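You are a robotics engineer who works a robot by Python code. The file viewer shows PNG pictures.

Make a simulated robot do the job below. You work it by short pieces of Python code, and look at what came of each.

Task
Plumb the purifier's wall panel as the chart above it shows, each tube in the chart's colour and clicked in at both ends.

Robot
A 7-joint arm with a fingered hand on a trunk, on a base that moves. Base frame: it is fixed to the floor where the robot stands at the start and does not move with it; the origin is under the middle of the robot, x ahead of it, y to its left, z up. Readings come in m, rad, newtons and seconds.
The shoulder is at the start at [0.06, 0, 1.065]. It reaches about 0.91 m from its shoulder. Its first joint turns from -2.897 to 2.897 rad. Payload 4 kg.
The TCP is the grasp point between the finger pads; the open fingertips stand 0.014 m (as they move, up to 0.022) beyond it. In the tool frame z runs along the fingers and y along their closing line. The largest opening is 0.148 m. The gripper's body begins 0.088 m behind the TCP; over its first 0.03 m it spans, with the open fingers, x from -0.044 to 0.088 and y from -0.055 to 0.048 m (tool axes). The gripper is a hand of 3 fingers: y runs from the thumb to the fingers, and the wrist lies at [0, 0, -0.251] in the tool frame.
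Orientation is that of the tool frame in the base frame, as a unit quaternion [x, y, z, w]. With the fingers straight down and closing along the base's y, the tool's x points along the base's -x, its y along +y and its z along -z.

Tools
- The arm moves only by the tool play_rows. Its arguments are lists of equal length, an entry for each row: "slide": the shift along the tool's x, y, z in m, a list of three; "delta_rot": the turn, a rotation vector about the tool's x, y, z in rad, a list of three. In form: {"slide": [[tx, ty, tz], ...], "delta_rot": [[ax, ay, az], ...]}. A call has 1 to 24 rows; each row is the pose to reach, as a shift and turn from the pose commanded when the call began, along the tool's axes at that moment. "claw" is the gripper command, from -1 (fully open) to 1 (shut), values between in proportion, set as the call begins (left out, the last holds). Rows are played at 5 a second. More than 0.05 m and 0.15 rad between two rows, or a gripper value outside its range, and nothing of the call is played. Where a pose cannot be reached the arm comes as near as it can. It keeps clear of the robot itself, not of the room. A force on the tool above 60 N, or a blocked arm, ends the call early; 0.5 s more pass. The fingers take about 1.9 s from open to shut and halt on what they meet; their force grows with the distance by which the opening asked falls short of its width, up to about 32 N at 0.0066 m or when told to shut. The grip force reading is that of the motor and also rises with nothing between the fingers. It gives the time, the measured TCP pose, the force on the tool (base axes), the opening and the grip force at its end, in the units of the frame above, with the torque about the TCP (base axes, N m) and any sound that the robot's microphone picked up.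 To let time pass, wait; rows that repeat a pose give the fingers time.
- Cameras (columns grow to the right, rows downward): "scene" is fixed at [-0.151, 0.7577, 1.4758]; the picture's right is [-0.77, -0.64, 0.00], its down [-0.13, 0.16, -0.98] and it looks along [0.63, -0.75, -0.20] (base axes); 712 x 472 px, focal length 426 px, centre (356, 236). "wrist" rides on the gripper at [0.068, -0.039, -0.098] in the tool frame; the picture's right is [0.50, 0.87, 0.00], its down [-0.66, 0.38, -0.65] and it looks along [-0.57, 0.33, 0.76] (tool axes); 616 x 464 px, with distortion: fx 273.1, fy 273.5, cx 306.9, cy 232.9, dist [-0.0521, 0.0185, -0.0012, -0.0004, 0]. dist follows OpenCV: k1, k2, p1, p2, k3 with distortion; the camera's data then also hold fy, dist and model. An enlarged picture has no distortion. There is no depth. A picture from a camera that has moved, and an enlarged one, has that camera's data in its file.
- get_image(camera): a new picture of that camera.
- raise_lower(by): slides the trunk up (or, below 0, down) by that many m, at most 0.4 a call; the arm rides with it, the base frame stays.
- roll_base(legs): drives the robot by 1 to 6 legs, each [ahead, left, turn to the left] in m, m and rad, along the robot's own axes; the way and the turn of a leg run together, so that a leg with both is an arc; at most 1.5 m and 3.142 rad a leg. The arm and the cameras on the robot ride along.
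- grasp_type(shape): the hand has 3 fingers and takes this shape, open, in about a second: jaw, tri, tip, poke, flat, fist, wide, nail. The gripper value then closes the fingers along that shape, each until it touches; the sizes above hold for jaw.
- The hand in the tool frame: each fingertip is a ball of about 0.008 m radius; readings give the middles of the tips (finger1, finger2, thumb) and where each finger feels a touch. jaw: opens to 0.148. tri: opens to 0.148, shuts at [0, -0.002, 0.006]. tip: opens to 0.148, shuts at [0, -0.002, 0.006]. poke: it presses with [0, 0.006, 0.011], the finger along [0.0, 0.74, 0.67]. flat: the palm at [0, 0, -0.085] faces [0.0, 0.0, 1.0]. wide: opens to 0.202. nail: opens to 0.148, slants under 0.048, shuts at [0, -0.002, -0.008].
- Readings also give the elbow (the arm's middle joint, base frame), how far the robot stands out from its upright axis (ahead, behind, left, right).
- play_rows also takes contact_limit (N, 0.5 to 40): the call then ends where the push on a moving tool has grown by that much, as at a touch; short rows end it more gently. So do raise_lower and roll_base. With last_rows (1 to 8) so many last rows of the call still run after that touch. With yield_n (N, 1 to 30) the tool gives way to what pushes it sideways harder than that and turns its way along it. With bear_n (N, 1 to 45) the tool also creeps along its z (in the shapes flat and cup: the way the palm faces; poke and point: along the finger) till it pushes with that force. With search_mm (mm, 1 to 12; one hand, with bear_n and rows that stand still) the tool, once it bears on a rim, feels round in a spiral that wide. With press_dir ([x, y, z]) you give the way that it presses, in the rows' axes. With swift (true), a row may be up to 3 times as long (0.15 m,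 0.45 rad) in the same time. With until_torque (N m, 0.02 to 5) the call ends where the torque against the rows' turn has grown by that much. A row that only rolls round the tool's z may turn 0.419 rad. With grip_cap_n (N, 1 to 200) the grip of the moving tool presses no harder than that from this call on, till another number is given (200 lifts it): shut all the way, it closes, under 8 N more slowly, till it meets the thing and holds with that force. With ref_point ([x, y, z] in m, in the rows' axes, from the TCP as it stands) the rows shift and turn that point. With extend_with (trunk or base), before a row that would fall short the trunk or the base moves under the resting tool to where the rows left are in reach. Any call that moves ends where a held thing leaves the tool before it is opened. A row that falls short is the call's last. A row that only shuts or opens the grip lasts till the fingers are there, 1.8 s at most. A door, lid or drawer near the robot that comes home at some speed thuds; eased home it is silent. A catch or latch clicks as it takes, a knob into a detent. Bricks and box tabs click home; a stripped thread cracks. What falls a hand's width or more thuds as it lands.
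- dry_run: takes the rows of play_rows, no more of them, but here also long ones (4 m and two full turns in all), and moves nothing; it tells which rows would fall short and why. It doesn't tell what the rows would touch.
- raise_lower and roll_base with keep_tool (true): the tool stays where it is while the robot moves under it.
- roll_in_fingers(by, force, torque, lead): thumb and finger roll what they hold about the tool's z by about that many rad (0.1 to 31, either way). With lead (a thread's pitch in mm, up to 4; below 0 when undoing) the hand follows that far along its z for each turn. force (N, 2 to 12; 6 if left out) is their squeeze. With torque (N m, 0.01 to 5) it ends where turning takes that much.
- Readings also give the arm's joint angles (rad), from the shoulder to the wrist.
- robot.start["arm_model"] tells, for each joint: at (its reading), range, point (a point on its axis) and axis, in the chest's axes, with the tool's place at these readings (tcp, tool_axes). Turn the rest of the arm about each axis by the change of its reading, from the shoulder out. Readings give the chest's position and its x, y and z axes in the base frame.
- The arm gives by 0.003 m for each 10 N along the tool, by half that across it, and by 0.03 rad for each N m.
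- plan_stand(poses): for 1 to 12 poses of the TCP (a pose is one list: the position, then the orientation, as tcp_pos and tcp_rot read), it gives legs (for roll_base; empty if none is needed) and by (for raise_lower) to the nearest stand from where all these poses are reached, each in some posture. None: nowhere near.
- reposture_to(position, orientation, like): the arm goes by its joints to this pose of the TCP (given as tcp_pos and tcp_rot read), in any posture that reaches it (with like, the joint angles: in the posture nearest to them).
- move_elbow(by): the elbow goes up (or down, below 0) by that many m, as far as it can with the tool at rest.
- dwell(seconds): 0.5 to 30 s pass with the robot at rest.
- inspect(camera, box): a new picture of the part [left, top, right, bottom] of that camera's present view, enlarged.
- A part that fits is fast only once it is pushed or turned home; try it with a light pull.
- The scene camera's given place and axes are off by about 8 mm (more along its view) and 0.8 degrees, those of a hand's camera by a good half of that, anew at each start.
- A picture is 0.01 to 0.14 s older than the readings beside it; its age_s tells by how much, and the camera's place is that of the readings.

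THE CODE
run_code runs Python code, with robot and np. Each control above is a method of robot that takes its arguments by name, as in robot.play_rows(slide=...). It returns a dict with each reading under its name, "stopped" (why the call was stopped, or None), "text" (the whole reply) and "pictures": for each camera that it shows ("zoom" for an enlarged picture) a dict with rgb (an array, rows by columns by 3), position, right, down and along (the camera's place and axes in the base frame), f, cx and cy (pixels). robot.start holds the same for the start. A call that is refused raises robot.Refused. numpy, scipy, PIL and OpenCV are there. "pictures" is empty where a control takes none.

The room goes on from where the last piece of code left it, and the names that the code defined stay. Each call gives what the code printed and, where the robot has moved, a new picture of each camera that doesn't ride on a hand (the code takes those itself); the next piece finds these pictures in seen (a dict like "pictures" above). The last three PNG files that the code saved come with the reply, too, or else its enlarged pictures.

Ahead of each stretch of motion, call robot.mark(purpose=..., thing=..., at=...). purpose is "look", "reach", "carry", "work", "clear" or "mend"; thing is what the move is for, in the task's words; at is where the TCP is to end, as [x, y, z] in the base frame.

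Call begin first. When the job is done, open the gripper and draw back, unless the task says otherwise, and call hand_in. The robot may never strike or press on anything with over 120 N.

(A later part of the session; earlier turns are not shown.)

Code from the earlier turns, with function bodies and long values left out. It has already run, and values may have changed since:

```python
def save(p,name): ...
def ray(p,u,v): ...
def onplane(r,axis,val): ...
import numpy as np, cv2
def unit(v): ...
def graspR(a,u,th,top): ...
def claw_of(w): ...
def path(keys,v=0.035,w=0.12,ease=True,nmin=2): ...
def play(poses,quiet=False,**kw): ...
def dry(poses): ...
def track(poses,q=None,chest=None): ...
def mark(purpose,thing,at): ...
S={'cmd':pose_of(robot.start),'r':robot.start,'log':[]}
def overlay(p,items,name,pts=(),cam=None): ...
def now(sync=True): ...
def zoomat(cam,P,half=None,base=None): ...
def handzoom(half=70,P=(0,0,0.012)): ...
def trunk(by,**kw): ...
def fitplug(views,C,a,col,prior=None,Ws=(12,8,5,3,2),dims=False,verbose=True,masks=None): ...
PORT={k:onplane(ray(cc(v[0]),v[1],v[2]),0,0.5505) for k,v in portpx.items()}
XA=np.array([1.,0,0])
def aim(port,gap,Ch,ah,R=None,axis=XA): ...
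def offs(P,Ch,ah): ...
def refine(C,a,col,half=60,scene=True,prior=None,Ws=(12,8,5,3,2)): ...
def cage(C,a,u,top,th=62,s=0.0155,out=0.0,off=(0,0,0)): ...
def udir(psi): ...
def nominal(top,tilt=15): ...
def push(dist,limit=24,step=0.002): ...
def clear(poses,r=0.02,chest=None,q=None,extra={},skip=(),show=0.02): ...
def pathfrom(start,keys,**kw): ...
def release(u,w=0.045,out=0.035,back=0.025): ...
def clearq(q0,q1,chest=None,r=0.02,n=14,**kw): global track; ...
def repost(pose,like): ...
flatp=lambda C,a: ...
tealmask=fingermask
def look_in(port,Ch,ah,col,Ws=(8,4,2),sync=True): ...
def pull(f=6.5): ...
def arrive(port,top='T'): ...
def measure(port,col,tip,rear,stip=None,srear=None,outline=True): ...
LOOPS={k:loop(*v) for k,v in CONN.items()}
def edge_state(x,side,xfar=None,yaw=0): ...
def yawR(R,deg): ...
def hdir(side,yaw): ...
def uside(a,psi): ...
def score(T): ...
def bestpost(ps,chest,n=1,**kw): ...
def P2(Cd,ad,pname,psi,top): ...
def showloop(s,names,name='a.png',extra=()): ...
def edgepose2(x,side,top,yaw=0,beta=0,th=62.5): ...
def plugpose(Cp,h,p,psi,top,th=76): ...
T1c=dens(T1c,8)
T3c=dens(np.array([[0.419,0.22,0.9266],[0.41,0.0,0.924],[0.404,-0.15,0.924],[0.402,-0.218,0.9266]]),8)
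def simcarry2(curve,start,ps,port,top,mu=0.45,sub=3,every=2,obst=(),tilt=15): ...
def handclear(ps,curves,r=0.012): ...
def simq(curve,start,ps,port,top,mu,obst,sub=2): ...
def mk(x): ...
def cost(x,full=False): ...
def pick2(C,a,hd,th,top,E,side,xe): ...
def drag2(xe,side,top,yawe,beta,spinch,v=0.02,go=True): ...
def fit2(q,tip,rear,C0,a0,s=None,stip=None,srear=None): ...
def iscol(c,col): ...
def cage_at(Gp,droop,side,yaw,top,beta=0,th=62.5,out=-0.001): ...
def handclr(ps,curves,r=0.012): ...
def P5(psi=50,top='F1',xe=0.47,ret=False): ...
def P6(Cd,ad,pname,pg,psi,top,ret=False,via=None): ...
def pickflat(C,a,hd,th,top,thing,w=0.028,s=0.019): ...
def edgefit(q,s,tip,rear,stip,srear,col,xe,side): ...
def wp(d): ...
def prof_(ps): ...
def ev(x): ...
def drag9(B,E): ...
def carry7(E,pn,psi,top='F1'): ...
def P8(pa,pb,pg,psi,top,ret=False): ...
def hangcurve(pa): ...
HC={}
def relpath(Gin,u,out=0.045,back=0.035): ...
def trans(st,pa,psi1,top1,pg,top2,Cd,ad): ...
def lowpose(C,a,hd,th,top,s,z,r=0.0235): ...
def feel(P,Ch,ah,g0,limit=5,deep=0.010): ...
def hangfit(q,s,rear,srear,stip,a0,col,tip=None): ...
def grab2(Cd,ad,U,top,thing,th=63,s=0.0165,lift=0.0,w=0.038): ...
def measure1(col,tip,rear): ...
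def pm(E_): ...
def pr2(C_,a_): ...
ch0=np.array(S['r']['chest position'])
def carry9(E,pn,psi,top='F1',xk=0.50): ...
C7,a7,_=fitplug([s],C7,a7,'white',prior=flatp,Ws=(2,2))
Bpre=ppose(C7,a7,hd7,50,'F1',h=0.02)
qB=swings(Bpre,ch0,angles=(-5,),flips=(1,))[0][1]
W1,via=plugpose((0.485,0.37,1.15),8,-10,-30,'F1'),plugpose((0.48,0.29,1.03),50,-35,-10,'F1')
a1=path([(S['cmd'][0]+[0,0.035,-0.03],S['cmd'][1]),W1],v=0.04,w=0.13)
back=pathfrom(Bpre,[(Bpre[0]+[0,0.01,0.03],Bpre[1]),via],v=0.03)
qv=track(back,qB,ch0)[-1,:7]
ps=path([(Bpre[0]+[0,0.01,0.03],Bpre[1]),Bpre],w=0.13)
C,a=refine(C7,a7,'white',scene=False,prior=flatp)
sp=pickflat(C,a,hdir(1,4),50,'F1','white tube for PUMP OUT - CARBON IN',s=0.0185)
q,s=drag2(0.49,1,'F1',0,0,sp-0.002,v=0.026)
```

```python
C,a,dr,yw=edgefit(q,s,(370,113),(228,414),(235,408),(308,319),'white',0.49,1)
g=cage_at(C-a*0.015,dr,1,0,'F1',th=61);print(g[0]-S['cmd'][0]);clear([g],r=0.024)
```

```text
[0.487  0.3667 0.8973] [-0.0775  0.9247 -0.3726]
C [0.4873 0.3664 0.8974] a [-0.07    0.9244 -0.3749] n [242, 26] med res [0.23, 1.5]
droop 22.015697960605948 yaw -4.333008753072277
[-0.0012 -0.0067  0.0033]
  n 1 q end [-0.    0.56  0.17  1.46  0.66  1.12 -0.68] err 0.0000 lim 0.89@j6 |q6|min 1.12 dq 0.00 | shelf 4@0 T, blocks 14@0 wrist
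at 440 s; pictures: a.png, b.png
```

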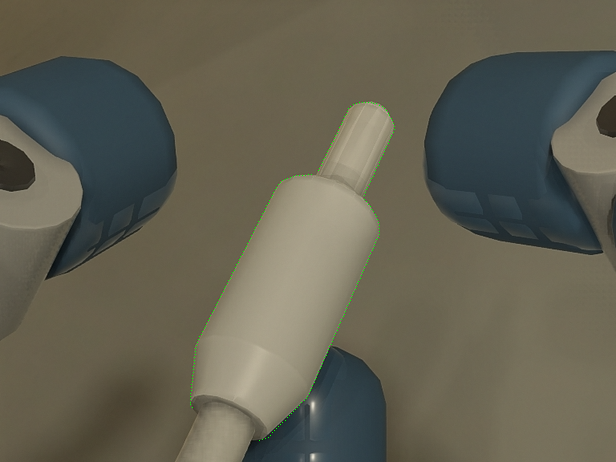

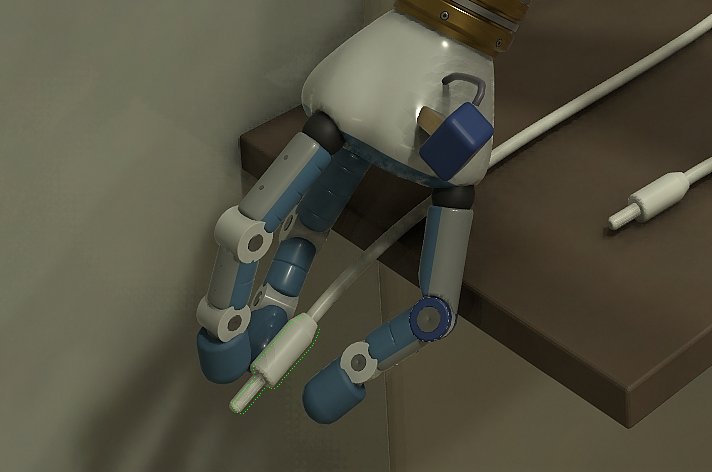

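```python
g=cage_at(C-a*0.016,dr,1,0,'F1',th=61)
mark('reach','three-finger grip on the white collar',g[0])
r=play([g]*6,claw=1,grip_cap_n=7)
now(False);q=handzoom(75);save(q,'a.png')
def P10(Cd,ad,pb,pg,psi,top,ret=False):
    Ch,ah=nominal(top,14);U=uside(ad,pg);g=cage(Cd,ad,U,top,th=63);port=PORT[pb];G=aim(port,0.026,Ch,ah,graspR(XA,udir(psi),76,top));dps=psi-pg
    keys=[plugpose((Cd[0]+0.01,Cd[1]*0.8+port[1]*0.2,Cd[2]+0.07),0,-55,pg+dps*0.3,top),plugpose((0.46,port[1],port[2]-0.01),0,-5,pg+dps*0.9,top),G]
    ps=pathfrom(g,keys,v=0.035,w=0.125)
    if ret: return g,ps
    return [cage(Cd,ad,U,top,th=63,out=0.04,off=(0,0,0.01)),g]+ps+[aim(port,x,Ch,ah,G[1]) for x in (0.005,-0.016)]
Cd10=np.array([0.40,0.015,0.937]);ad10=unit([0.05,0,-1])
for z in (0.94,0.86,0.78):
    ch=np.r_[ch0[:2],z];o=[]
    for pg,psi in ((170,210),(195,235),(150,180),(215,250)):
        b=bestpost(P10(Cd10,ad10,'CARBON_IN',pg,psi,'T'),ch,flips=(1,));o.append('%d>%d %.2f@%d'%(pg,psi,b[0][0],b[0][1]) if b else 'none')
    print(z,o)
for psi in (180,210,235):
    Ch,ah=nominal('T',14);R=graspR(XA,udir(psi),76,'T');print(psi,handclr([aim(PORT['CARBON_IN'],g_,Ch,ah,R) for g_ in (-0.016,0,0.03,0.06)],{'Ra':LOOPS['Ra']},0.026))
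```

```text
t 442.0 stop None | p [0.4889 0.3451 0.9065] dcmd mm [ 0.5 -3.   0.1] deg [-0.5   0.16  0.46] | F [0.0, 0.2, 0.7] M [0.06, -0.05, 0.04] | w 0.0105 gf 7.0 | q [-0.002, 0.569, 0.168, 1.443, 0.649, 1.129, -0.674]
    {'mean force': [-0.09, -0.21, 0.09], 'touch': [[0.0064, 0.0031, 0.0082], [-0.0068, 0.0036, 0.0042], [-0.0008, -0.0078, 0.0041]], "joints allow a turn about the tool's z of": [3.84, -3.316]}
cam-pose [0.4893 0.3477 0.9061] vs cmd mm [ 0.9 -0.4 -0.3] deg [-0.33  0.17  0.15] vs read [ 0.4  2.6 -0.4] tips [[0.0106, 0.0045, 0.0063], [-0.0106, 0.0064, 0.0064], [-0.0002, -0.0118, 0.0051]]
0.94 ['170>210 0.18@-75', '195>235 0.24@-75', '150>180 0.06@-75', '215>250 0.24@-75']
0.86 ['170>210 0.29@75', '195>235 0.29@-75', '150>180 0.16@-75', '215>250 0.26@-75']
0.78 ['170>210 0.23@75', '195>235 0.19@-75', '150>180 0.34@55', '215>250 0.24@-75']
180 {'Ra': '27 F2'}
210 {'Ra': '39 palm'}
235 {'Ra': '23 palm'}
at 442 s; pictures: scene, a.png
```

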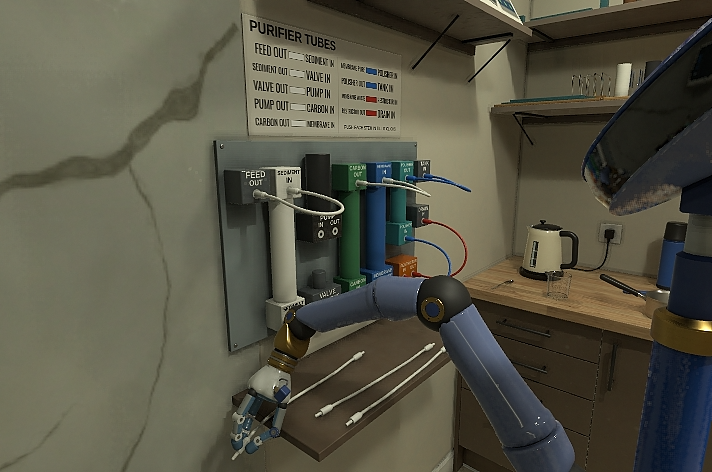

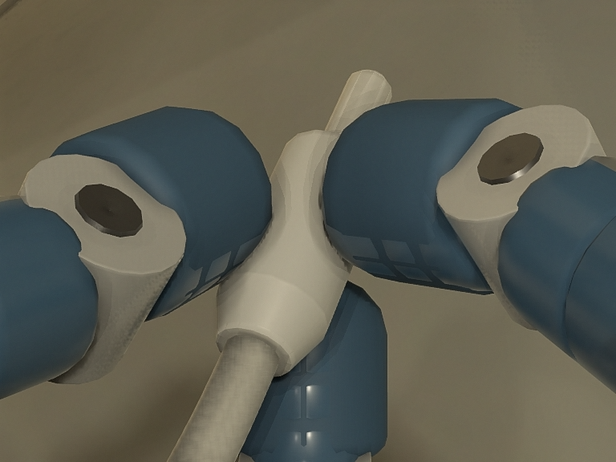

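```python
E=S['cmd'];top='F1';psi=-15;Ch,ah=nominal(top,13);port=PORT['PUMP_OUT'];G=aim(port,0.024,Ch,ah,graspR(XA,udir(psi),77,top))
keys=[(E[0]+[-0.002,0.015,0.12],yawR(E[1],-4)),plugpose((0.50,0.33,1.17),66,0,psi*0.2,top),plugpose((0.51,0.08,1.205),32,0,psi*0.7,top),(G[0]+[0.005,0.004,-0.002],yawR(G[1],8)),G]
ps=path(keys,v=0.038,w=0.125);clear(ps,r=0.012,show=0.05);rr=dry(ps)
t=simcarry2(edge_state(0.488,1,xfar=0.512)[2],E,ps,'PUMP_OUT','F1',mu=0.4,obst={'T1':T1c,'T3':T3c})
if 'every row' in rr['text'] and len(ps)<=24:
    mark('carry','white tube to PUMP OUT',G[0])
    r=play(ps,claw=1,grip_cap_n=21)
    q,s,P=arrive(port)
```

```text
n 20 q end [ 0.52 -0.18  0.07  1.72  1.12  0.56  0.16] err 0.0000 lim 0.76@j6 |q6|min 0.56 dq 0.13 | shelf 16@0 F2, blocks 16@0 wrist, Wa 47@11 cam
every row is in reach
fingertips at the last pose, as now bent (base frame): [[0.502, 0.018, 1.279], [0.498, 0.011, 1.259], [0.497, 0.032, 1.265]]
   mu 0.4 tip [[0.51, -0.05, 0.92], [0.51, -0.03, 0.92], [0.51, -0.02, 0.92], [0.5, -0.01, 0.92], [0.5, -0.01, 0.92], [0.5, -0.02, 0.92], [0.5, -0.02, 0.92], [0.5, -0.02, 0.92], [0.49, -0.02, 0.92], [0.4, -0.02, 0.92], [0.36, -0.0, 0.92], [0.37, 0.02, 0.93]] rest C [0.371 0.019 0.938] a [-0.14 -0.   -0.99] {'T1': (0.007, 21), 'T3': (0.003, 18)}
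t 446.3 stop None | p [0.4953 0.0203 1.268 ] dcmd mm [4.6 1.2 0.5] deg [-0.42 -0.12  0.37] | F [-0.1, -1.0, -0.9] M [-0.02, -0.06, -0.01] | w 0.0109 gf 21.2 | q [0.503, -0.164, 0.061, 1.709, 1.121, 0.564, 0.148]
    {'touch': [[0.0029, 0.0032, 0.0066], [-0.0082, 0.0031, 0.0049], [-0.0013, -0.0066, 0.0036]], "joints allow a turn about the tool's z of": [2.793, -3.142]}
cam-pose [0.4941 0.0209 1.2685] vs cmd mm [3.4 1.8 1. ] deg [-0.35 -0.05  0.39] vs read [-1.2  0.6  0.5] tips [[0.0073, 0.0042, 0.0042], [-0.013, 0.0047, 0.0064], [-0.0006, -0.0113, 0.0038]]
port [0.5499 0.0204 1.2662] R [9.45   3.7411] n [72, 72] res 0.38
   vs table mm [-0.6  0.9 -0.2]
at 447 s; pictures: scene, a.png, b.png
```

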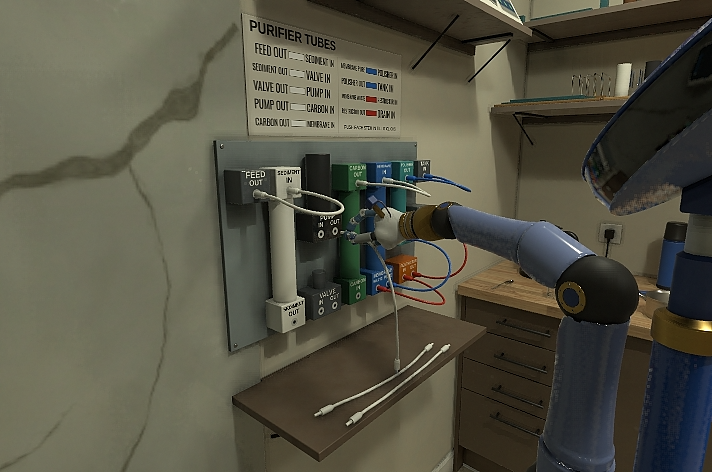

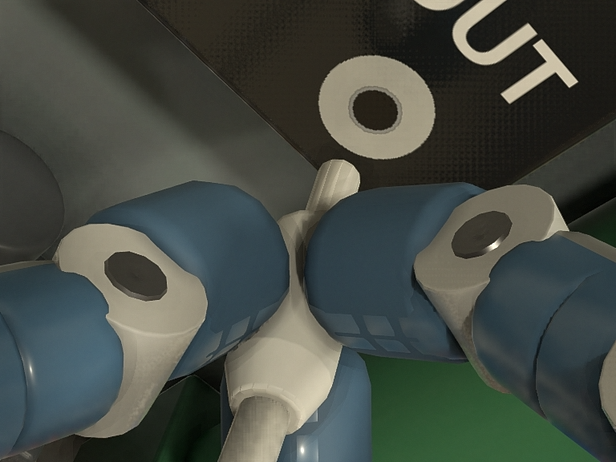

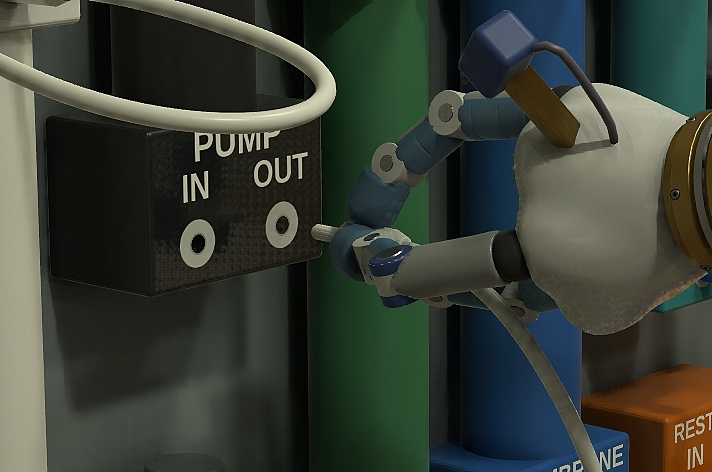

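```python
WTHR=70
P,Ch,ah,gap=measure(PORT['PUMP_OUT'],'white',(339,171),(265,407),(312,231),None)
print(P,Ch,ah,gap)
def insert(port,P,Ch,ah,gap,thing):
    mark('work',thing,aim(P,-0.016,Ch,ah)[0])
    r=feel(P+[0,0,-0.0003],Ch,ah,gap,deep=0.0085);F=np.array(r['force'])
    now();d=offs(P,Ch,ah)
    if d[0]<0.0035:
        print('NOT IN THE HOLE');look_in(port,Ch,ah,None);return False
    dist=0.016-d[0]+0.0075;p,R=S['cmd'];n=int(np.ceil(dist/0.002));lat=np.array([0,F[1],F[2]])*0.00022
    r=play([(p+XA*dist*k+lat*min(1,3*k)+np.array([0,0,-0.0009])*k,R) for k in np.linspace(1/n,1,n)],contact_limit=22)
    ok=bool(r.get('heard'))
    if not ok and not r['stopped'] and np.hypot(*r['force'][1:])<4.5:
        r=push(0.004,limit=10);ok=bool(r.get('heard'))
    if ok: r=pull(5.5)
    look_in(port,Ch,ah,None,sync=False);print('SNAP' if ok else 'NO SNAP');return ok
```

```text
pts res [ 0.4 -0.2  0.1  0.2  0.2  0.2 -0.5  0.5  0.2 -0.1  0.5]
   tilt from z 15.4 toward az 20 | s [15.3 18.1 19. ] dist [11.3 11.4 10.8] tip [0.0052 0.0022 0.0372]
C [0.0011 0.0009 0.0212] a [0.2455 0.087  0.9655] n [80] med res [0.34]
   tilt from z 15.1 toward az 20 | s [14.6 17.5 18.3] dist [11.2 11.4 11. ] tip [0.005  0.0023 0.0366]
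   outline vs points: tip mm [-0.2  0.  -0.6] deg 0.3
   scene: port along ray mm [0.] res [0.4 0.6 0. ]
tip-port mm [-18.5   2.1  -0.3] axis deg (left,up) [2.5 2.6]
[0.5499 0.0203 1.2662] [0.0012 0.0008 0.0216] [0.2473 0.0885 0.9649] 0.018545696448759807
at 447 s; pictures: a.png, b.png
```

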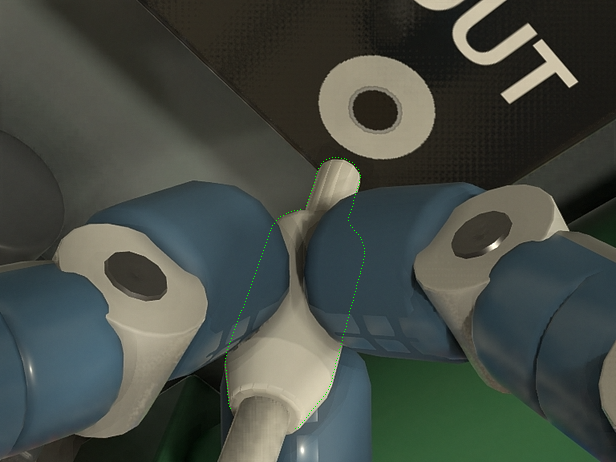

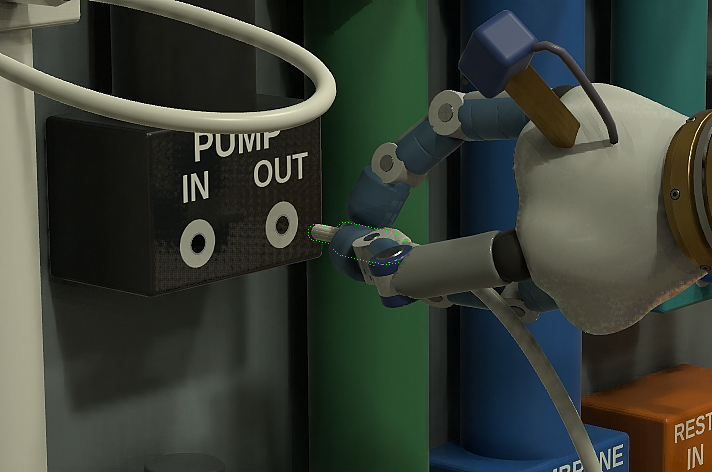

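```python
ok=insert(PORT['PUMP_OUT'],P,Ch,ah,gap,'push the white stem into PUMP OUT till it clicks')
s3=zoomat('scene',[0.39,0.01,0.94],80);save(s3,'c.png')
```

```text
t 450.6 stop None | p [0.5198 0.0182 1.2708] dcmd mm [-1.5 -2.2  0.6] deg [-0.04  0.07  0.04] | F [-3.5, -0.3, 0.7] M [-0.02, -0.01, -0.03] | w 0.0102 gf 21.1 | q [0.531, -0.094, 0.147, 1.6, 0.89, 0.518, 0.393]
    {'touch': [[0.004, 0.0042, 0.0063], [-0.0081, 0.0044, 0.0053], [-0.001, -0.0055, 0.0042]], "joints allow a turn about the tool's z of": [2.618, -3.491]}
cam-pose [0.5187 0.0194 1.2707] vs cmd mm [-2.6 -1.   0.5] deg [ 0.11  0.02 -0.05] vs read [-1.1  1.2 -0.1] tips [[0.0084, 0.0055, 0.0042], [-0.0119, 0.0061, 0.0063], [-0.0001, -0.0101, 0.0041]]
tip-port mm [ 5.9 -1.   0.2] axis deg (left,up) [-0. -0.]
t 453.3 stop None | p [0.5325 0.0185 1.2689] dcmd mm [-3.8 -0.9 -1.1] deg [-0.25  0.13  0.01] | F [-12.5, 0.4, -2.3] M [-0.04, -0.02, -0.01] | w 0.0108 gf 20.6 | q [0.524, -0.054, 0.161, 1.56, 0.855, 0.506, 0.426]
    {'touch': [[0.0034, 0.0031, 0.0059], [-0.0088, 0.0027, 0.0051], [-0.0009, -0.0059, 0.0043]], "joints allow a turn about the tool's z of": [2.443, -3.316], 'heard': 'snap'}
t 455.0 stop None | p [0.5311 0.0184 1.2694] dcmd mm [ 5.6 -1.  -0.6] deg [-0.09 -0.3  -0.12] | F [5.5, -1.7, 1.9] M [-0.01, -0.11, 0.01] | w 0.0103 gf 21.0 | q [0.522, -0.068, 0.154, 1.578, 0.88, 0.504, 0.401]
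    {'mean force': [5.76, -1.13, 1.42], 'touch': [[0.003, 0.0034, 0.0064], [-0.0078, 0.0041, 0.005], [-0.0012, -0.0065, 0.0041]], "joints allow a turn about the tool's z of": [2.618, -3.316]}
   moved back mm 1.4
cam-pose [0.5316 0.0201 1.2699] vs cmd mm [ 6.   0.7 -0.1] deg [-0.03 -0.17  0.01] vs read [0.5 1.7 0.5] tips [[0.0078, 0.0039, 0.0036], [-0.0117, 0.0062, 0.0058], [-0.0001, -0.0103, 0.0038]]
tip-port mm [18.8 -0.3 -0.5] axis deg (left,up) [-0.   0.1]
SNAP
at 455 s; pictures: scene, a.png, b.png, c.png
```

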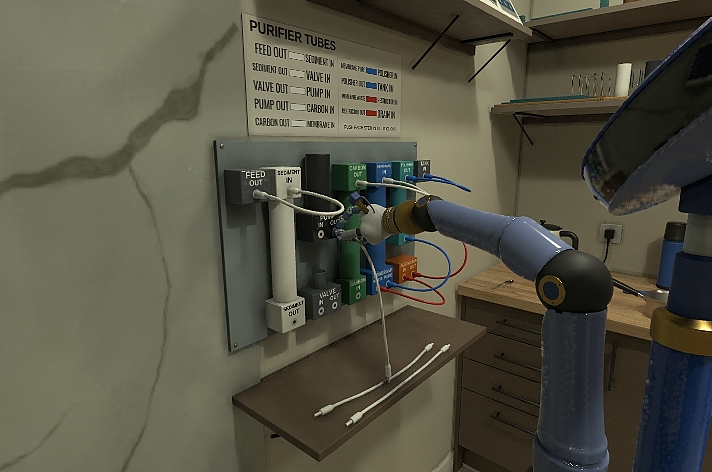

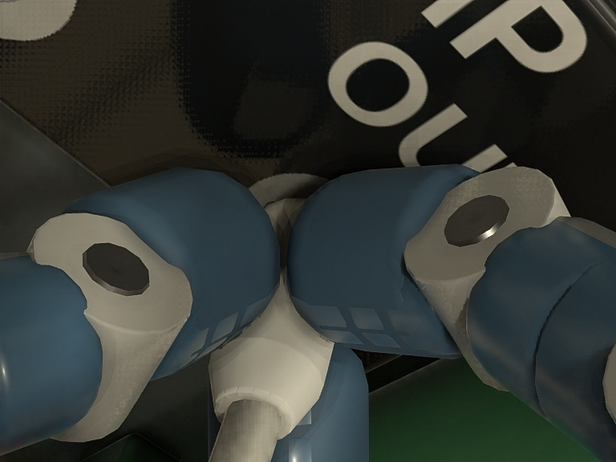

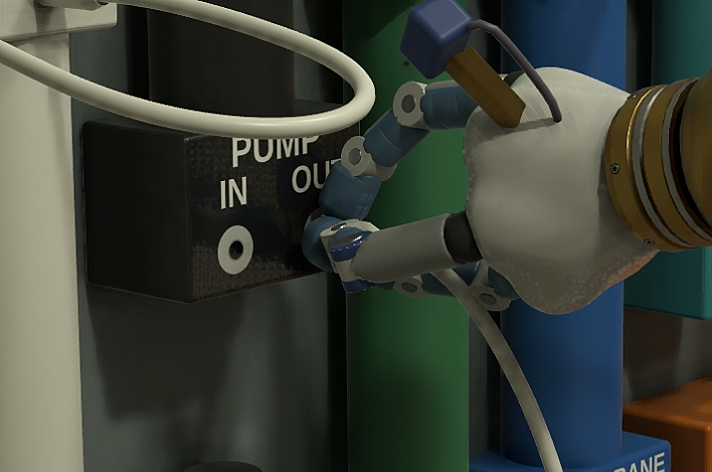

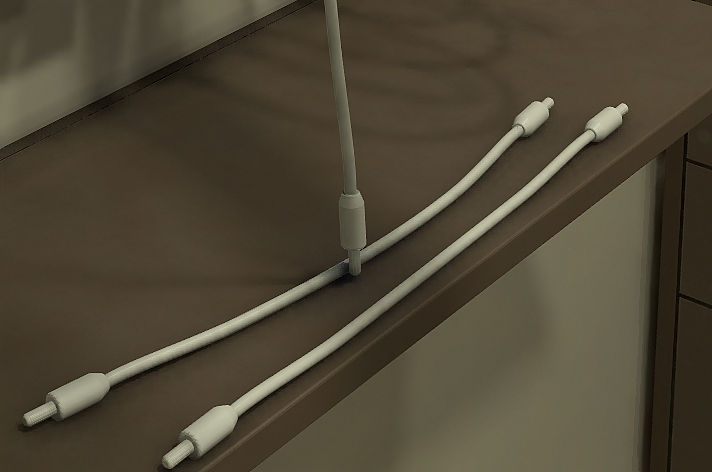

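```python
tip=onplane(ray(s3,355,274),2,0.9215);print(tip);Cd=np.array([tip[0]+0.0015,tip[1],0.937]);ad=unit([-0.1,0,-1])
p,R=S['cmd'];rl=relpath((p,R),udir(-20),out=0.045,back=0.035);q0=clear(rl,r=0.03,show=0.04);st=rl[-1]
def chain(dz,pg,psi,Cd,ad,pb,pa,st,q0,r1,show=False):
    U=uside(ad,pg);pre=cage(Cd,ad,U,'T',th=63,out=0.042,off=(0,0,0.008));y=Cd[1]
    W1=(pre[0]+U*0.03+[0,0,0.015-dz],pre[1]) if dz<0 else None
    mid=plugpose((0.36,y+U[1]*0.08,1.27),0,-35,r1+(pg-r1)*0.5,'T')
    a1=pathfrom(st,[(st[0]+[-0.06,0,0.01],st[1]),mid]+([W1] if W1 else [(pre[0]+U*0.03+[0,0,0.08],pre[1]),pre]),v=0.04,w=0.13);T1_=track(a1,q0,ch0);ch=ch0+[0,0,dz]
    a2=pathfrom((W1[0]+[0,0,dz],W1[1]),[pre],v=0.02) if W1 else [pre];p10=P10(Cd,ad,pb,pg,psi,'T');T2_=track(a2+p10,T1_[-1,:7],ch)
    if show:
        clear(a1,r=0.03,q=q0,extra={'hang':HC[pa]},show=0.05);clear(a2+p10,r=0.013,q=T1_[-1,:7],chest=ch,extra={'T1':T1c},show=0.05);print(np.round(T2_[::2,:7],2))
    return score(T1_),score(T2_),np.abs(np.diff(T2_[:,:7],axis=0)).max(),T2_[-1,:7],a1,W1,pre
for dz in (0,-0.1,-0.18,-0.25):
    for pg,psi in ((150,180),(170,205),(190,230),(210,240)):
        o=chain(dz,pg,psi,Cd,ad,'CARBON_IN','PUMP_OUT',st,q0,105);print(dz,pg,psi,np.round(o[:3],2),np.round(o[3],2))
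```

```text
[0.3852 0.0161 0.9215]
  n 5 q end [ 0.57 -0.14  0.1   1.5   0.83  0.68  0.48] err 0.0000 lim 0.98@j4 |q6|min 0.51 dq 0.06 | blocks 4@0 F1, W0 39@4 F1
0 150 180 [ 0.49 -0.89  0.7 ] [ 0.08  0.38 -0.56  2.15  2.61  1.35 -2.63]
0 170 205 [ 0.47 -0.46  0.45] [-0.    0.45 -0.74  2.1   2.49  1.44 -2.92]
0 190 230 [ 0.5  -4.08  2.24] [ 2.81 -0.83  1.79  2.04  2.61  1.72 -2.91]
0 210 240 [ 0.5  -3.38  1.87] [ 2.8  -0.97  1.66  2.01  2.67  1.79 -2.93]
-0.1 150 180 [ 0.5 -0.5  0.6] [-0.1   0.19 -0.73  2.04  2.49  1.08 -2.49]
-0.1 170 205 [ 0.5  -0.23  0.41] [-0.11  0.24 -0.83  1.98  2.35  1.18 -2.77]
-0.1 190 230 [ 0.5  -4.38  2.41] [ 2.76 -0.49  1.82  1.9   2.33  1.41 -2.9 ]
-0.1 210 240 [ 0.5  -2.59  1.52] [ 2.73 -0.65  1.64  1.87  2.38  1.54 -2.92]
-0.18 150 180 [0.5  0.   0.45] [ 0.04  0.06 -0.55  1.88  2.36  0.85 -2.36]
-0.18 170 205 [0.5  0.06 0.35] [-0.    0.12 -0.68  1.82  2.2   0.97 -2.62]
-0.18 190 230 [ 0.45 -0.05  0.27] [ 0.05  0.15 -0.69  1.73  2.04  1.03 -2.89]
-0.18 210 240 [ 0.28 -1.31  0.88] [-0.39  0.35 -1.33  1.69  2.11  1.25 -2.88]
-0.25 150 180 [ 0.27 -0.03  0.37] [ 0.3   0.03 -0.27  1.7   2.18  0.69 -2.15]
-0.25 170 205 [0.29 0.11 0.3 ] [ 0.21  0.07 -0.44  1.63  2.03  0.83 -2.41]
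-0.25 190 230 [0.2  0.16 0.24] [ 0.22  0.12 -0.5   1.53  1.87  0.93 -2.66]
-0.25 210 240 [-1.14  0.09  0.19] [ 1.    0.13  0.37  1.49  1.72  0.86 -2.78]
at 455 s; pictures: none, as the robot has not moved
```

```python
ad=unit([-0.06,0,-1]);Cd=tip-ad*0.0152
o=chain(-0.18,170,205,Cd,ad,'CARBON_IN','PUMP_OUT',st,q0,105,show=True);print(o[5][0],o[6][0])
```

```text
n 15 q end [ 0.55 -0.26  0.15  1.56  0.12  1.43 -0.21] err 0.0000 lim 0.58@j6 |q6|min 0.70 dq 0.09 | W0 42@0 F1, hang 45@0 T
  n 20 q end [-0.03  0.12 -0.71  1.82  2.2   0.97 -2.62] err 0.0000 lim 0.36@j7 |q6|min 0.57 dq 0.35 | shelf 18@3 T, blocks 3@19 T, Ra 38@19 palm, T1 15@3 T
[[ 0.55 -0.22  0.17  1.56  0.11  1.39 -0.2 ]
 [ 0.54 -0.18  0.18  1.55  0.1   1.37 -0.18]
 [ 0.54 -0.11  0.2   1.51  0.11  1.28 -0.2 ]
 [ 0.56 -0.22  0.1   1.62  0.29  1.09 -0.44]
 [ 0.51 -0.29 -0.02  1.74  0.5   0.9  -0.72]
 [ 0.39 -0.32 -0.18  1.85  0.78  0.71 -1.09]
 [ 0.17 -0.33 -0.41  1.96  1.21  0.57 -1.65]
 [-0.   -0.25 -0.63  2.01  1.76  0.67 -2.3 ]
 [-0.03 -0.05 -0.72  1.95  2.09  0.93 -2.61]
 [-0.03  0.06 -0.72  1.87  2.17  0.97 -2.63]]
[0.3143 0.029  1.164 ] [0.3438 0.0238 0.9672]
at 455 s; pictures: none, as the robot has not moved
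```

```python
pg=170;release(udir(-20),out=0.045,back=0.035)
o=chain(-0.18,pg,205,Cd,ad,'CARBON_IN','PUMP_OUT',S['cmd'],np.array(S['r']['joint angles']),105);a1,W1,pre=o[4:]
mark('reach','free end of the white tube',pre[0])
play(a1);trunk(-0.18);play(path([pre],v=0.015));now()
q=zoomat('wrist',Cd-ad*0.007,75);s=zoomat('scene',Cd);overlay(q,[(Cd,ad)],'a.png');overlay(s,[(Cd,ad)],'b.png');save(S['w'],'c.png')
```

```text
t 456.8 stop None | p [0.4901 0.0022 1.3115] dcmd mm [ 2.6 -1.8 -0.8] deg [0.01 0.06 0.06] | F [0.1, 0.2, -0.4] M [-0.01, 0.02, 0.04] | w 0.0448 gf 0.2 | q [0.567, -0.126, 0.096, 1.499, 0.836, 0.672, 0.471]
    {"joints allow a turn about the tool's z of": [2.443, -3.491]}
t 460.5 stop None | p [0.3176 0.0289 1.1629] dcmd mm [ 3.3 -0.1 -1.1] deg [ 0.1  -0.11  0.02] | F [0.2, 0.3, -0.3] M [-0.01, 0.02, -0.02] | w 0.045 gf 0.1 | q [0.386, -0.248, 0.042, 1.564, 0.072, 1.415, -0.168]
    {"joints allow a turn about the tool's z of": [3.316, -2.967]}
t 463.2 stop None | p [0.3178 0.0289 0.9847] dcmd mm [ 3.5 -0.1  0.7] deg [ 0.22 -0.05 -0.12] | F [0.3, -0.9, 0.3] M [0.04, 0.03, -0.01] | w 0.045 gf 0.0 | q [0.403, -0.248, 0.054, 1.56, 0.077, 1.419, -0.171]
t 464.2 stop None | p [0.3456 0.0239 0.9657] dcmd mm [ 1.8  0.1 -1.5] deg [ 0.22 -0.05 -0.12] | F [0.2, 0.7, -0.2] M [-0.01, 0.04, 0.01] | w 0.045 gf 0.0 | q [0.394, -0.182, 0.068, 1.557, 0.068, 1.354, -0.152]
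    {"joints allow a turn about the tool's z of": [3.316, -2.967]}
cam-pose [0.346  0.0266 0.9667] vs cmd mm [ 2.2  2.8 -0.5] deg [ 0.25 -0.14 -0.13] vs read [0.4 2.7 1. ] tips [[0.0258, 0.0151, 0.0064], [-0.027, 0.0146, 0.0059], [0.0005, -0.0297, 0.0057]]
at 464 s; pictures: scene, a.png, b.png, c.png
```

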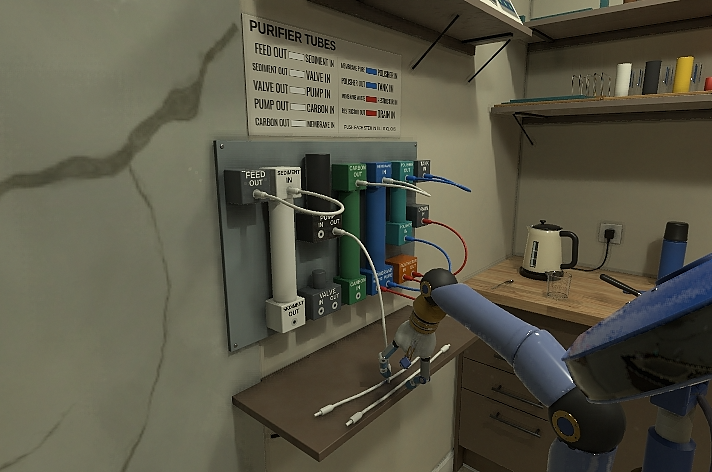

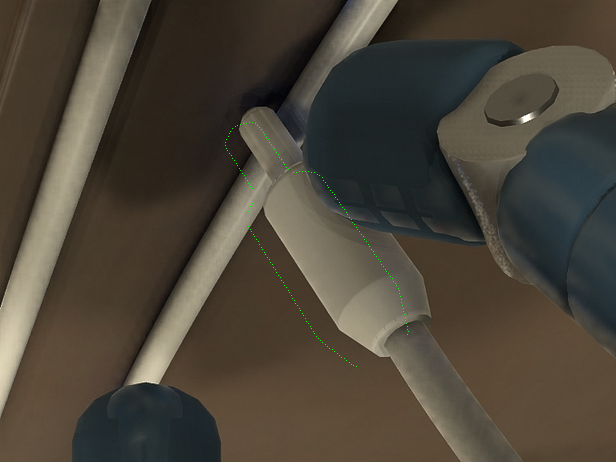

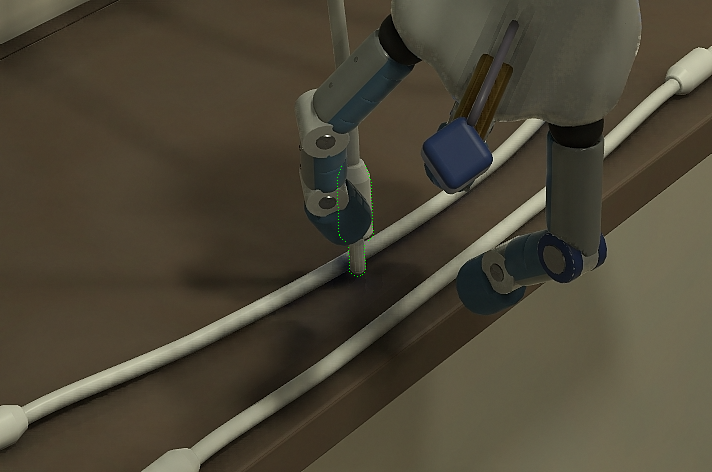

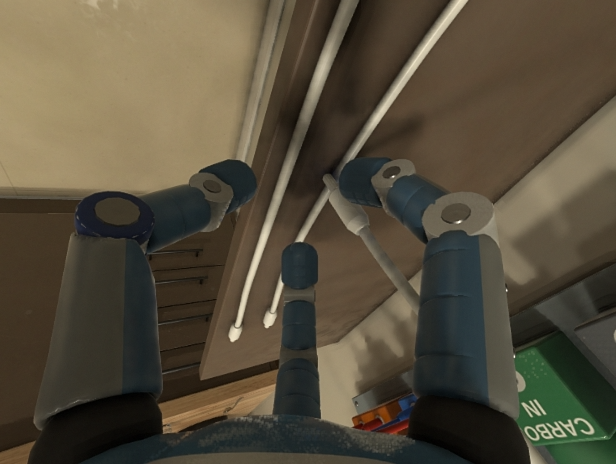

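```python
WTHR=55
tipw=onplane(ray(q,256,118),2,0.9225);C0=tipw-ad*0.0152;C,a=fit2(q,(256,118),(404,335),C0,ad);print(C0,C,a)
C2,a2,_=fitplug([q],C,a,'white',masks=[tealmask(q)],Ws=(5,3,2),prior=lambda C_,a_:[((C_+a_*0.016)[2]-0.9215)/0.0012]);overlay(q,[(C2,a2)],'a.png');overlay(s,[(C2,a2)],'b.png')
U=uside(a2,pg);g=cage(C2,a2,U,'T',th=63,s=0.0165);clear(path([cage(C2,a2,U,'T',th=63,s=0.0165,out=0.024,off=(0,0,0.005)),g],v=0.012),r=0.027,extra={'T1':T1c},show=0.03)
```

```text
[0.3863 0.0205 0.9377] [0.3863 0.0207 0.9383] [-0.0934  0.0213 -0.9954]
C [0.3853 0.0212 0.9391] a [-0.0721 -0.0011 -0.9974] n [156] med res [0.3]
  n 5 q end [ 0.38 -0.06  0.1   1.46  0.04  1.35 -0.11] err 0.0001 lim 0.65@j6 |q6|min 1.35 dq 0.03 | shelf 17@4 T, T1 10@4 T
at 464 s; pictures: a.png, b.png
```

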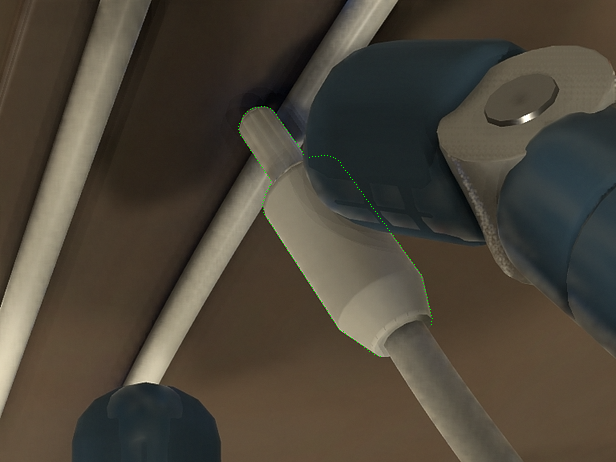

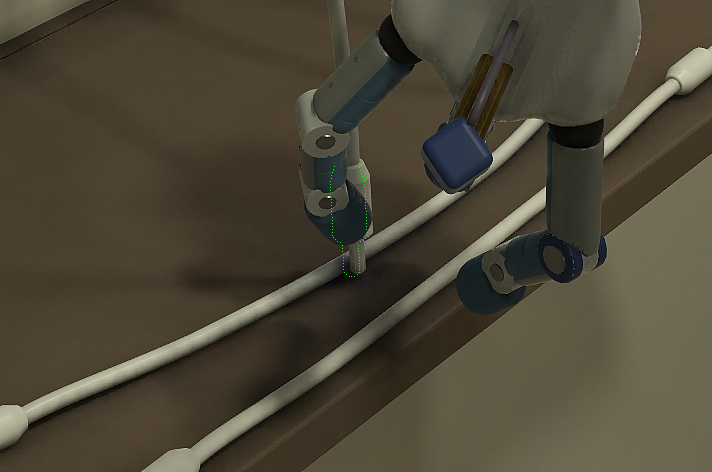

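```python
import inspect as _i
Cd,ad=C2,a2
ch0=np.array(S['r']['chest position']);print(ch0)
q=grab2(Cd,ad,uside(ad,pg),'T','free end of the white tube',lift=0.005)
print(S['r']['text'])
```

```text
[-0.0856  0.131   0.7605]
t 465.7 stop None | p [0.3834 0.0184 0.9598] dcmd mm [-1.2 -3.2 -0.3] deg [-0.48 -0.01 -0.07] | F [-0.8, 0.0, -0.7] M [0.02, 0.0, 0.01] | w 0.0384 gf 0.2 | q [0.38, -0.066, 0.094, 1.461, 0.031, 1.346, -0.115]
    {"joints allow a turn about the tool's z of": [3.142, -2.793]}
t 467.7 stop None | p [0.3836 0.0184 0.9596] dcmd mm [-1.  -3.2 -0.5] deg [-0.48 -0.01 -0.07] | F [-0.6, 0.2, -0.2] M [0.02, -0.03, 0.02] | w 0.0121 gf 12.1 | q [0.38, -0.066, 0.094, 1.463, 0.031, 1.346, -0.115]
    {'mean force': [-0.1, 0.15, -0.02], 'touch': [[0.003, 0.0022, 0.0043], [-0.0072, 0.0041, 0.0046], [-0.0029, -0.0084, 0.007]], "joints allow a turn about the tool's z of": [3.142, -2.793]}
cam-pose [0.3839 0.0194 0.9608] vs cmd mm [-0.7 -2.2  0.7] deg [-0.4   0.06 -0.14] vs read [0.3 1.  1.2] tips [[0.0087, 0.0037, 0.0058], [-0.012, 0.0062, 0.0047], [0.0, -0.0125, 0.005]]
time: 467.7
tcp_pos: [0.3836, 0.0184, 0.9596]
tcp_rot: [0.75, 0.631, 0.12, 0.16]
force: [-0.6, 0.2, -0.2]
mean force: [-0.1, 0.15, -0.02]
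moment: [0.02, -0.03, 0.02]
grip_width: 0.0121
grasp_force: 12.1
shape: jaw
fingertips: [[0.0087, 0.0037, 0.0058], [-0.012, 0.0062, 0.0047], [0.0, -0.0125, 0.005]]
touch: [[0.003, 0.0022, 0.0043], [-0.0072, 0.0041, 0.0046], [-0.0029, -0.0084, 0.007]]
joint angles: [0.38, -0.066, 0.094, 1.463, 0.031, 1.346, -0.115]
elbow: [-0.0116, 0.1294, 1.0968]
joints allow a turn about the tool's z of: [3.142, -2.793]
trunk travel left (down, up): [-0.195, 0.395]
robot x, y, heading: [-0.0818, 0.1313, -0.001]
stands out: [0.496, 0.334, 0.321, 0.3]
chest position: [-0.0855, 0.1309, 0.7605]
chest axes: [[1.0, -0.0015, 0.0], [0.0015, 1.0, 0.0], [0.0, 0.0, 1.0]]
at 468 s; pictures: scene, a.png
```

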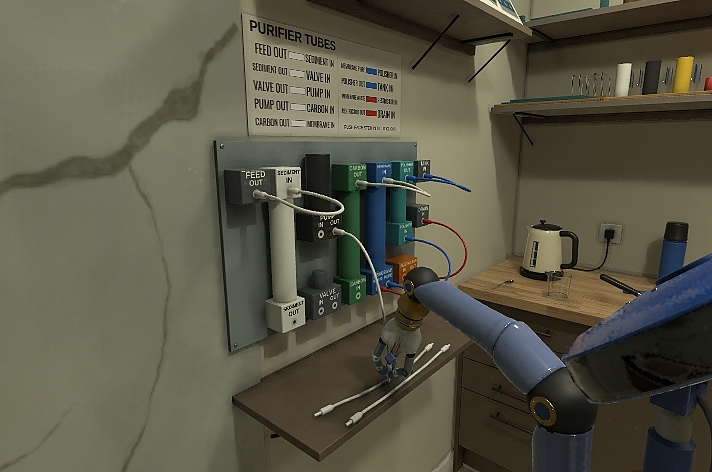

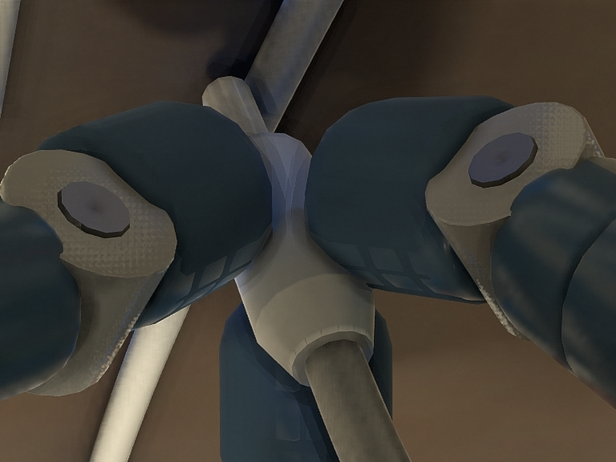

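```python
pb='CARBON_IN';psi=205;top='T';port=PORT[pb]
Ch,ah=nominal(top,14);G=aim(port,0.026,Ch,ah,graspR(XA,udir(psi),76,top));dps=psi-pg
keys=[plugpose((Cd[0]+0.01,Cd[1]*0.8+port[1]*0.2,Cd[2]+0.07),0,-55,pg+dps*0.3,top),plugpose((0.46,port[1],port[2]-0.01),0,-5,pg+dps*0.9,top),G]
ps=path(keys,v=0.035,w=0.11)
print(len(ps))
for p,R in ps[::2]: print(np.round(p+R@Ch,3),np.round(R@ah,2))
ins=[aim(port,x,Ch,ah,G[1]) for x in (0.005,-0.016)]
clear(ps+ins)
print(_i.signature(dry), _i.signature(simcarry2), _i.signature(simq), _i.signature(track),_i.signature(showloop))
print(dry(ps+ins))
```

```text
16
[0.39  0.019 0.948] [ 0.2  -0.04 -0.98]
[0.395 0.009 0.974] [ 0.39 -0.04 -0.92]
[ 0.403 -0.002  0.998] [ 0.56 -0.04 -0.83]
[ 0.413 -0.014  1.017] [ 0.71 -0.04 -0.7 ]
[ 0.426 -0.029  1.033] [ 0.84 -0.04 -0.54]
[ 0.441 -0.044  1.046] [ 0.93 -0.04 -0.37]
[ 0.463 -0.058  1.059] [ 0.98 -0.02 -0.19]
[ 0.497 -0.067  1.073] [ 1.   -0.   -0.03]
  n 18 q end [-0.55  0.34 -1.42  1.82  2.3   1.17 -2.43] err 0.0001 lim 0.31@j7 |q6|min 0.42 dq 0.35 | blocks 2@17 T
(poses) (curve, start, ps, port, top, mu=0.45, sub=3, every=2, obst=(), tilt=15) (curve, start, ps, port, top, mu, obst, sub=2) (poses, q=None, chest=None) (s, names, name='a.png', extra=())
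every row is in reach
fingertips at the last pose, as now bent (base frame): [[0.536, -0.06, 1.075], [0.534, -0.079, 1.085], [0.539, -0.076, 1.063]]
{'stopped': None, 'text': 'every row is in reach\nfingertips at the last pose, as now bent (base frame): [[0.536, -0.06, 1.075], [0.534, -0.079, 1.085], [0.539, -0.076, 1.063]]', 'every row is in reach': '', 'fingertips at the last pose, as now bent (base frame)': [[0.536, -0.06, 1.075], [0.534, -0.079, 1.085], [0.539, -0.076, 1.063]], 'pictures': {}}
at 468 s; pictures: scene
```

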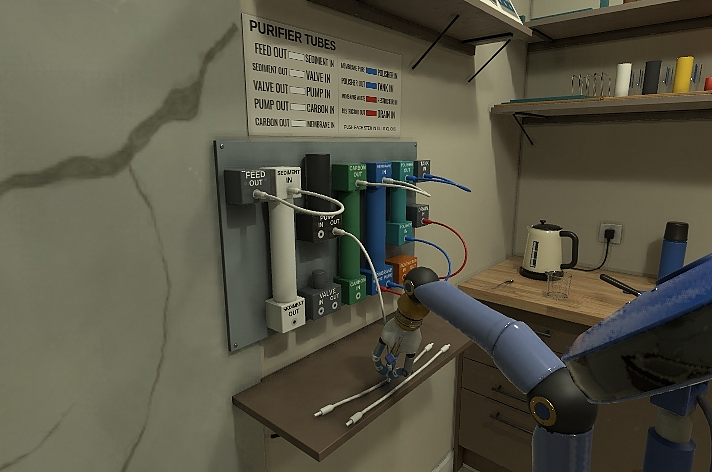

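```python
mark('carry','free end of the white tube to CARBON IN',G[0])
r=play(ps,claw=1,grip_cap_n=21)
q,s,P=arrive(port)
print(P-port)
```

```text
t 471.3 stop None | p [ 0.4901 -0.0713  1.0746] dcmd mm [ 1.3 -3.2  0.3] deg [-0.27  0.14  0.13] | F [0.2, -0.6, -0.4] M [0.0, -0.03, 0.01] | w 0.0121 gf 21.2 | q [-0.445, 0.019, -1.157, 1.916, 2.131, 0.995, -2.625]
    {'touch': [[0.003, 0.0029, 0.0041], [-0.0083, 0.0035, 0.005], [-0.0021, -0.0063, 0.0044]], "joints allow a turn about the tool's z of": [5.585, -0.349]}
cam-pose [ 0.4906 -0.0705  1.0731] vs cmd mm [ 1.8 -2.4 -1.2] deg [-0.23  0.08  0.12] vs read [ 0.5  0.8 -1.5] tips [[0.0081, 0.0038, 0.0048], [-0.012, 0.0062, 0.0047], [0.0003, -0.0111, 0.0038]]
port [ 0.5511 -0.0657  1.0732] R [9.45 3.7 ] n [72, 0] res 0.09
   vs table mm [ 0.6  1.9 -2.2]
[ 0.0006  0.0019 -0.0022]
at 471 s; pictures: scene, a.png, b.png
```

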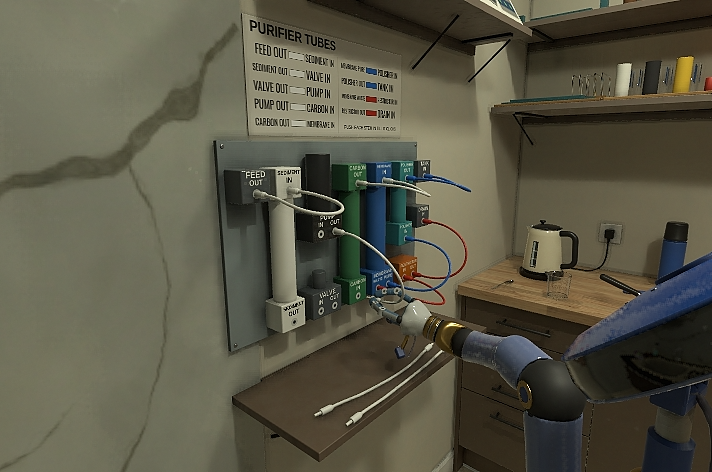

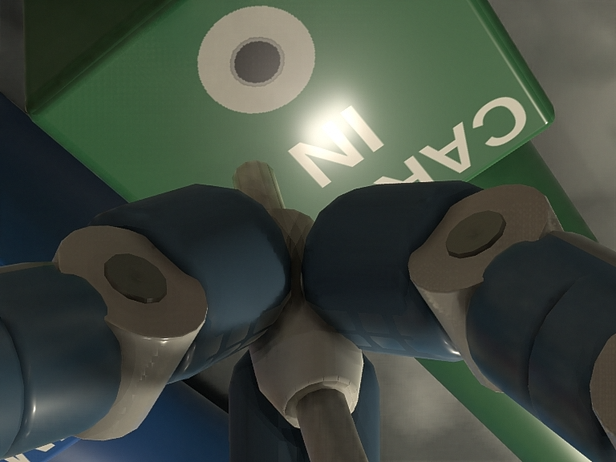

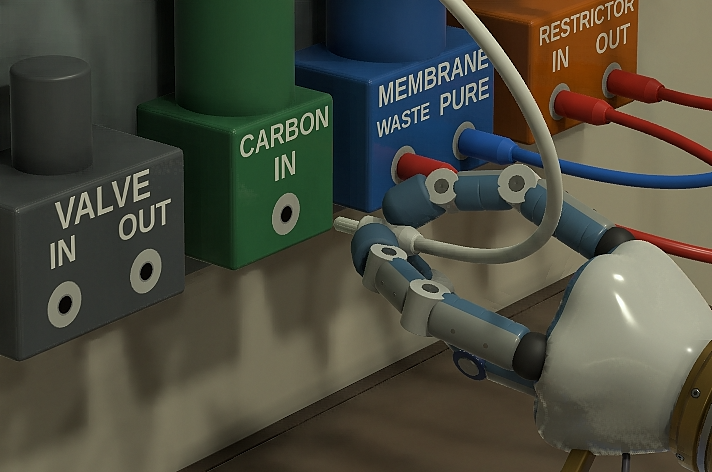

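```python
P,Ch,ah,gap=measure(port,'white',(254,177),(320,407),(340,224),(414,243))
print(gap)
```

```text
pts res [-0.9  0.1  0.3  0.6 -0.8  1.3 -0.5  0.  -0.6 -1.8 -1.2  1.4 -0.3]
   tilt from z 16.0 toward az -89 | s [17.1 17.9 14. ] dist [10.5 12.2 10.7] tip [-0.0015 -0.0092  0.0355]
C [-0.0021 -0.0047  0.0217] a [-0.002  -0.2792  0.9602] n [52] med res [0.46]
   tilt from z 16.2 toward az -90 | s [18.6 19.3 15.4] dist [10.8 11.4 11.4] tip [-0.0022 -0.0091  0.0369]
   outline vs points: tip mm [-0.7  0.1  1.5] deg 0.4
   scene: port along ray mm [1.7] res [-1.  -0.2  1.3]
tip-port mm [-24.6  -6.1  -0.3] axis deg (left,up) [-0.8 -2. ]
0.024644217406767144
at 471 s; pictures: a.png, b.png
```

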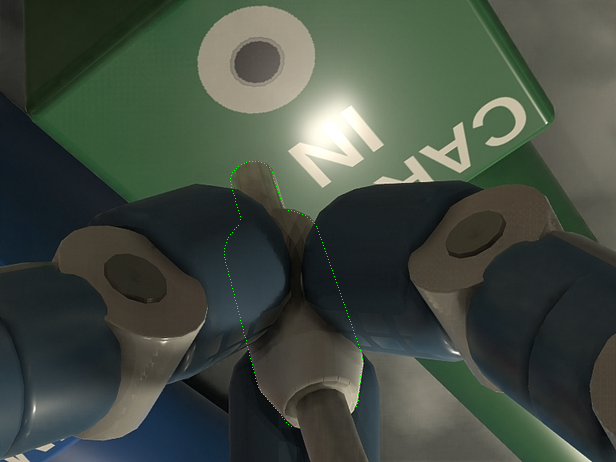

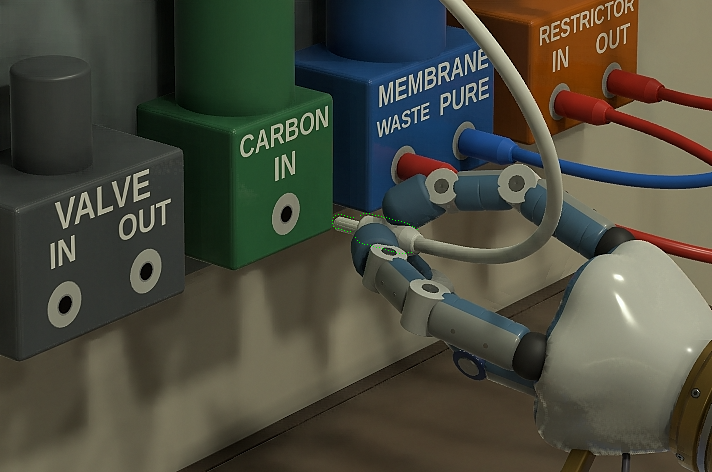

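```python
ok=insert(port,P,Ch,ah,gap,'press the white stem into CARBON IN')
```

```text
t 474.7 stop stopped in row 12: the force on the tool changed by as much as was asked; the commanded pose now lies on the row's line, as far along as the tool got | p [ 0.5211 -0.0655  1.0719] dcmd mm [0. 0. 0.] deg [0. 0. 0.] | F [1.0, -1.8, 0.4] M [0.03, 0.01, -0.02] | w 0.0122 gf 21.4 | q [-0.424, 0.19, -1.182, 1.855, 2.264, 1.103, -2.583]
    {'touch': [[0.0032, 0.0029, 0.0036], [-0.0085, 0.0052, 0.0053], [-0.0023, -0.0055, 0.0048]], "joints allow a turn about the tool's z of": [5.585, -1.222], 'stopped in row 12': "the force on the tool changed by as much as was asked; the commanded pose now lies on the row's line, as far along as the tool got"}
cam-pose [ 0.5215 -0.0641  1.0732] vs cmd mm [0.4 1.4 1.3] deg [ 0.24 -0.14  0.13] vs read [0.4 1.4 1.3] tips [[0.0074, 0.0053, 0.0044], [-0.0121, 0.007, 0.0056], [0.0003, -0.0111, 0.0038]]
tip-port mm [6.3 0.9 1.1] axis deg (left,up) [ 0. -0.]
t 477.0 stop None | p [ 0.5325 -0.0677  1.0716] dcmd mm [-6.2 -3.2 -0.8] deg [-0.1  -0.32 -0.12] | F [-15.8, 0.4, -2.3] M [-0.03, -0.03, 0.01] | w 0.0116 gf 20.8 | q [-0.387, 0.244, -1.162, 1.824, 2.295, 1.122, -2.559]
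    {'touch': [[0.0033, 0.0045, 0.0056], [-0.0078, 0.0045, 0.0038], [-0.0021, -0.0058, 0.0051]], "joints allow a turn about the tool's z of": [5.585, -1.222], 'heard': 'snap'}
t 478.7 stop None | p [ 0.529  -0.0654  1.0722] dcmd mm [ 2.6 -0.9 -0.2] deg [-0.12  0.04 -0.09] | F [7.2, -2.4, 1.3] M [0.0, 0.04, -0.02] | w 0.0108 gf 20.9 | q [-0.403, 0.22, -1.168, 1.836, 2.281, 1.112, -2.569]
    {'mean force': [7.59, -2.41, 1.56], 'touch': [[0.0028, 0.0044, 0.0044], [-0.0086, 0.0046, 0.005], [-0.0023, -0.0057, 0.0065]], "joints allow a turn about the tool's z of": [5.585, -1.222]}
   moved back mm 3.5
cam-pose [ 0.5289 -0.0647  1.0728] vs cmd mm [ 2.5 -0.2  0.3] deg [ 0.09  0.08 -0.12] vs read [-0.1  0.7  0.6] tips [[0.0074, 0.0053, 0.0044], [-0.0111, 0.0061, 0.0042], [0.0003, -0.0116, 0.0044]]
tip-port mm [13.7  0.2  0.6] axis deg (left,up) [-0.1 -0.1]
SNAP
at 479 s; pictures: scene, a.png, b.png
```

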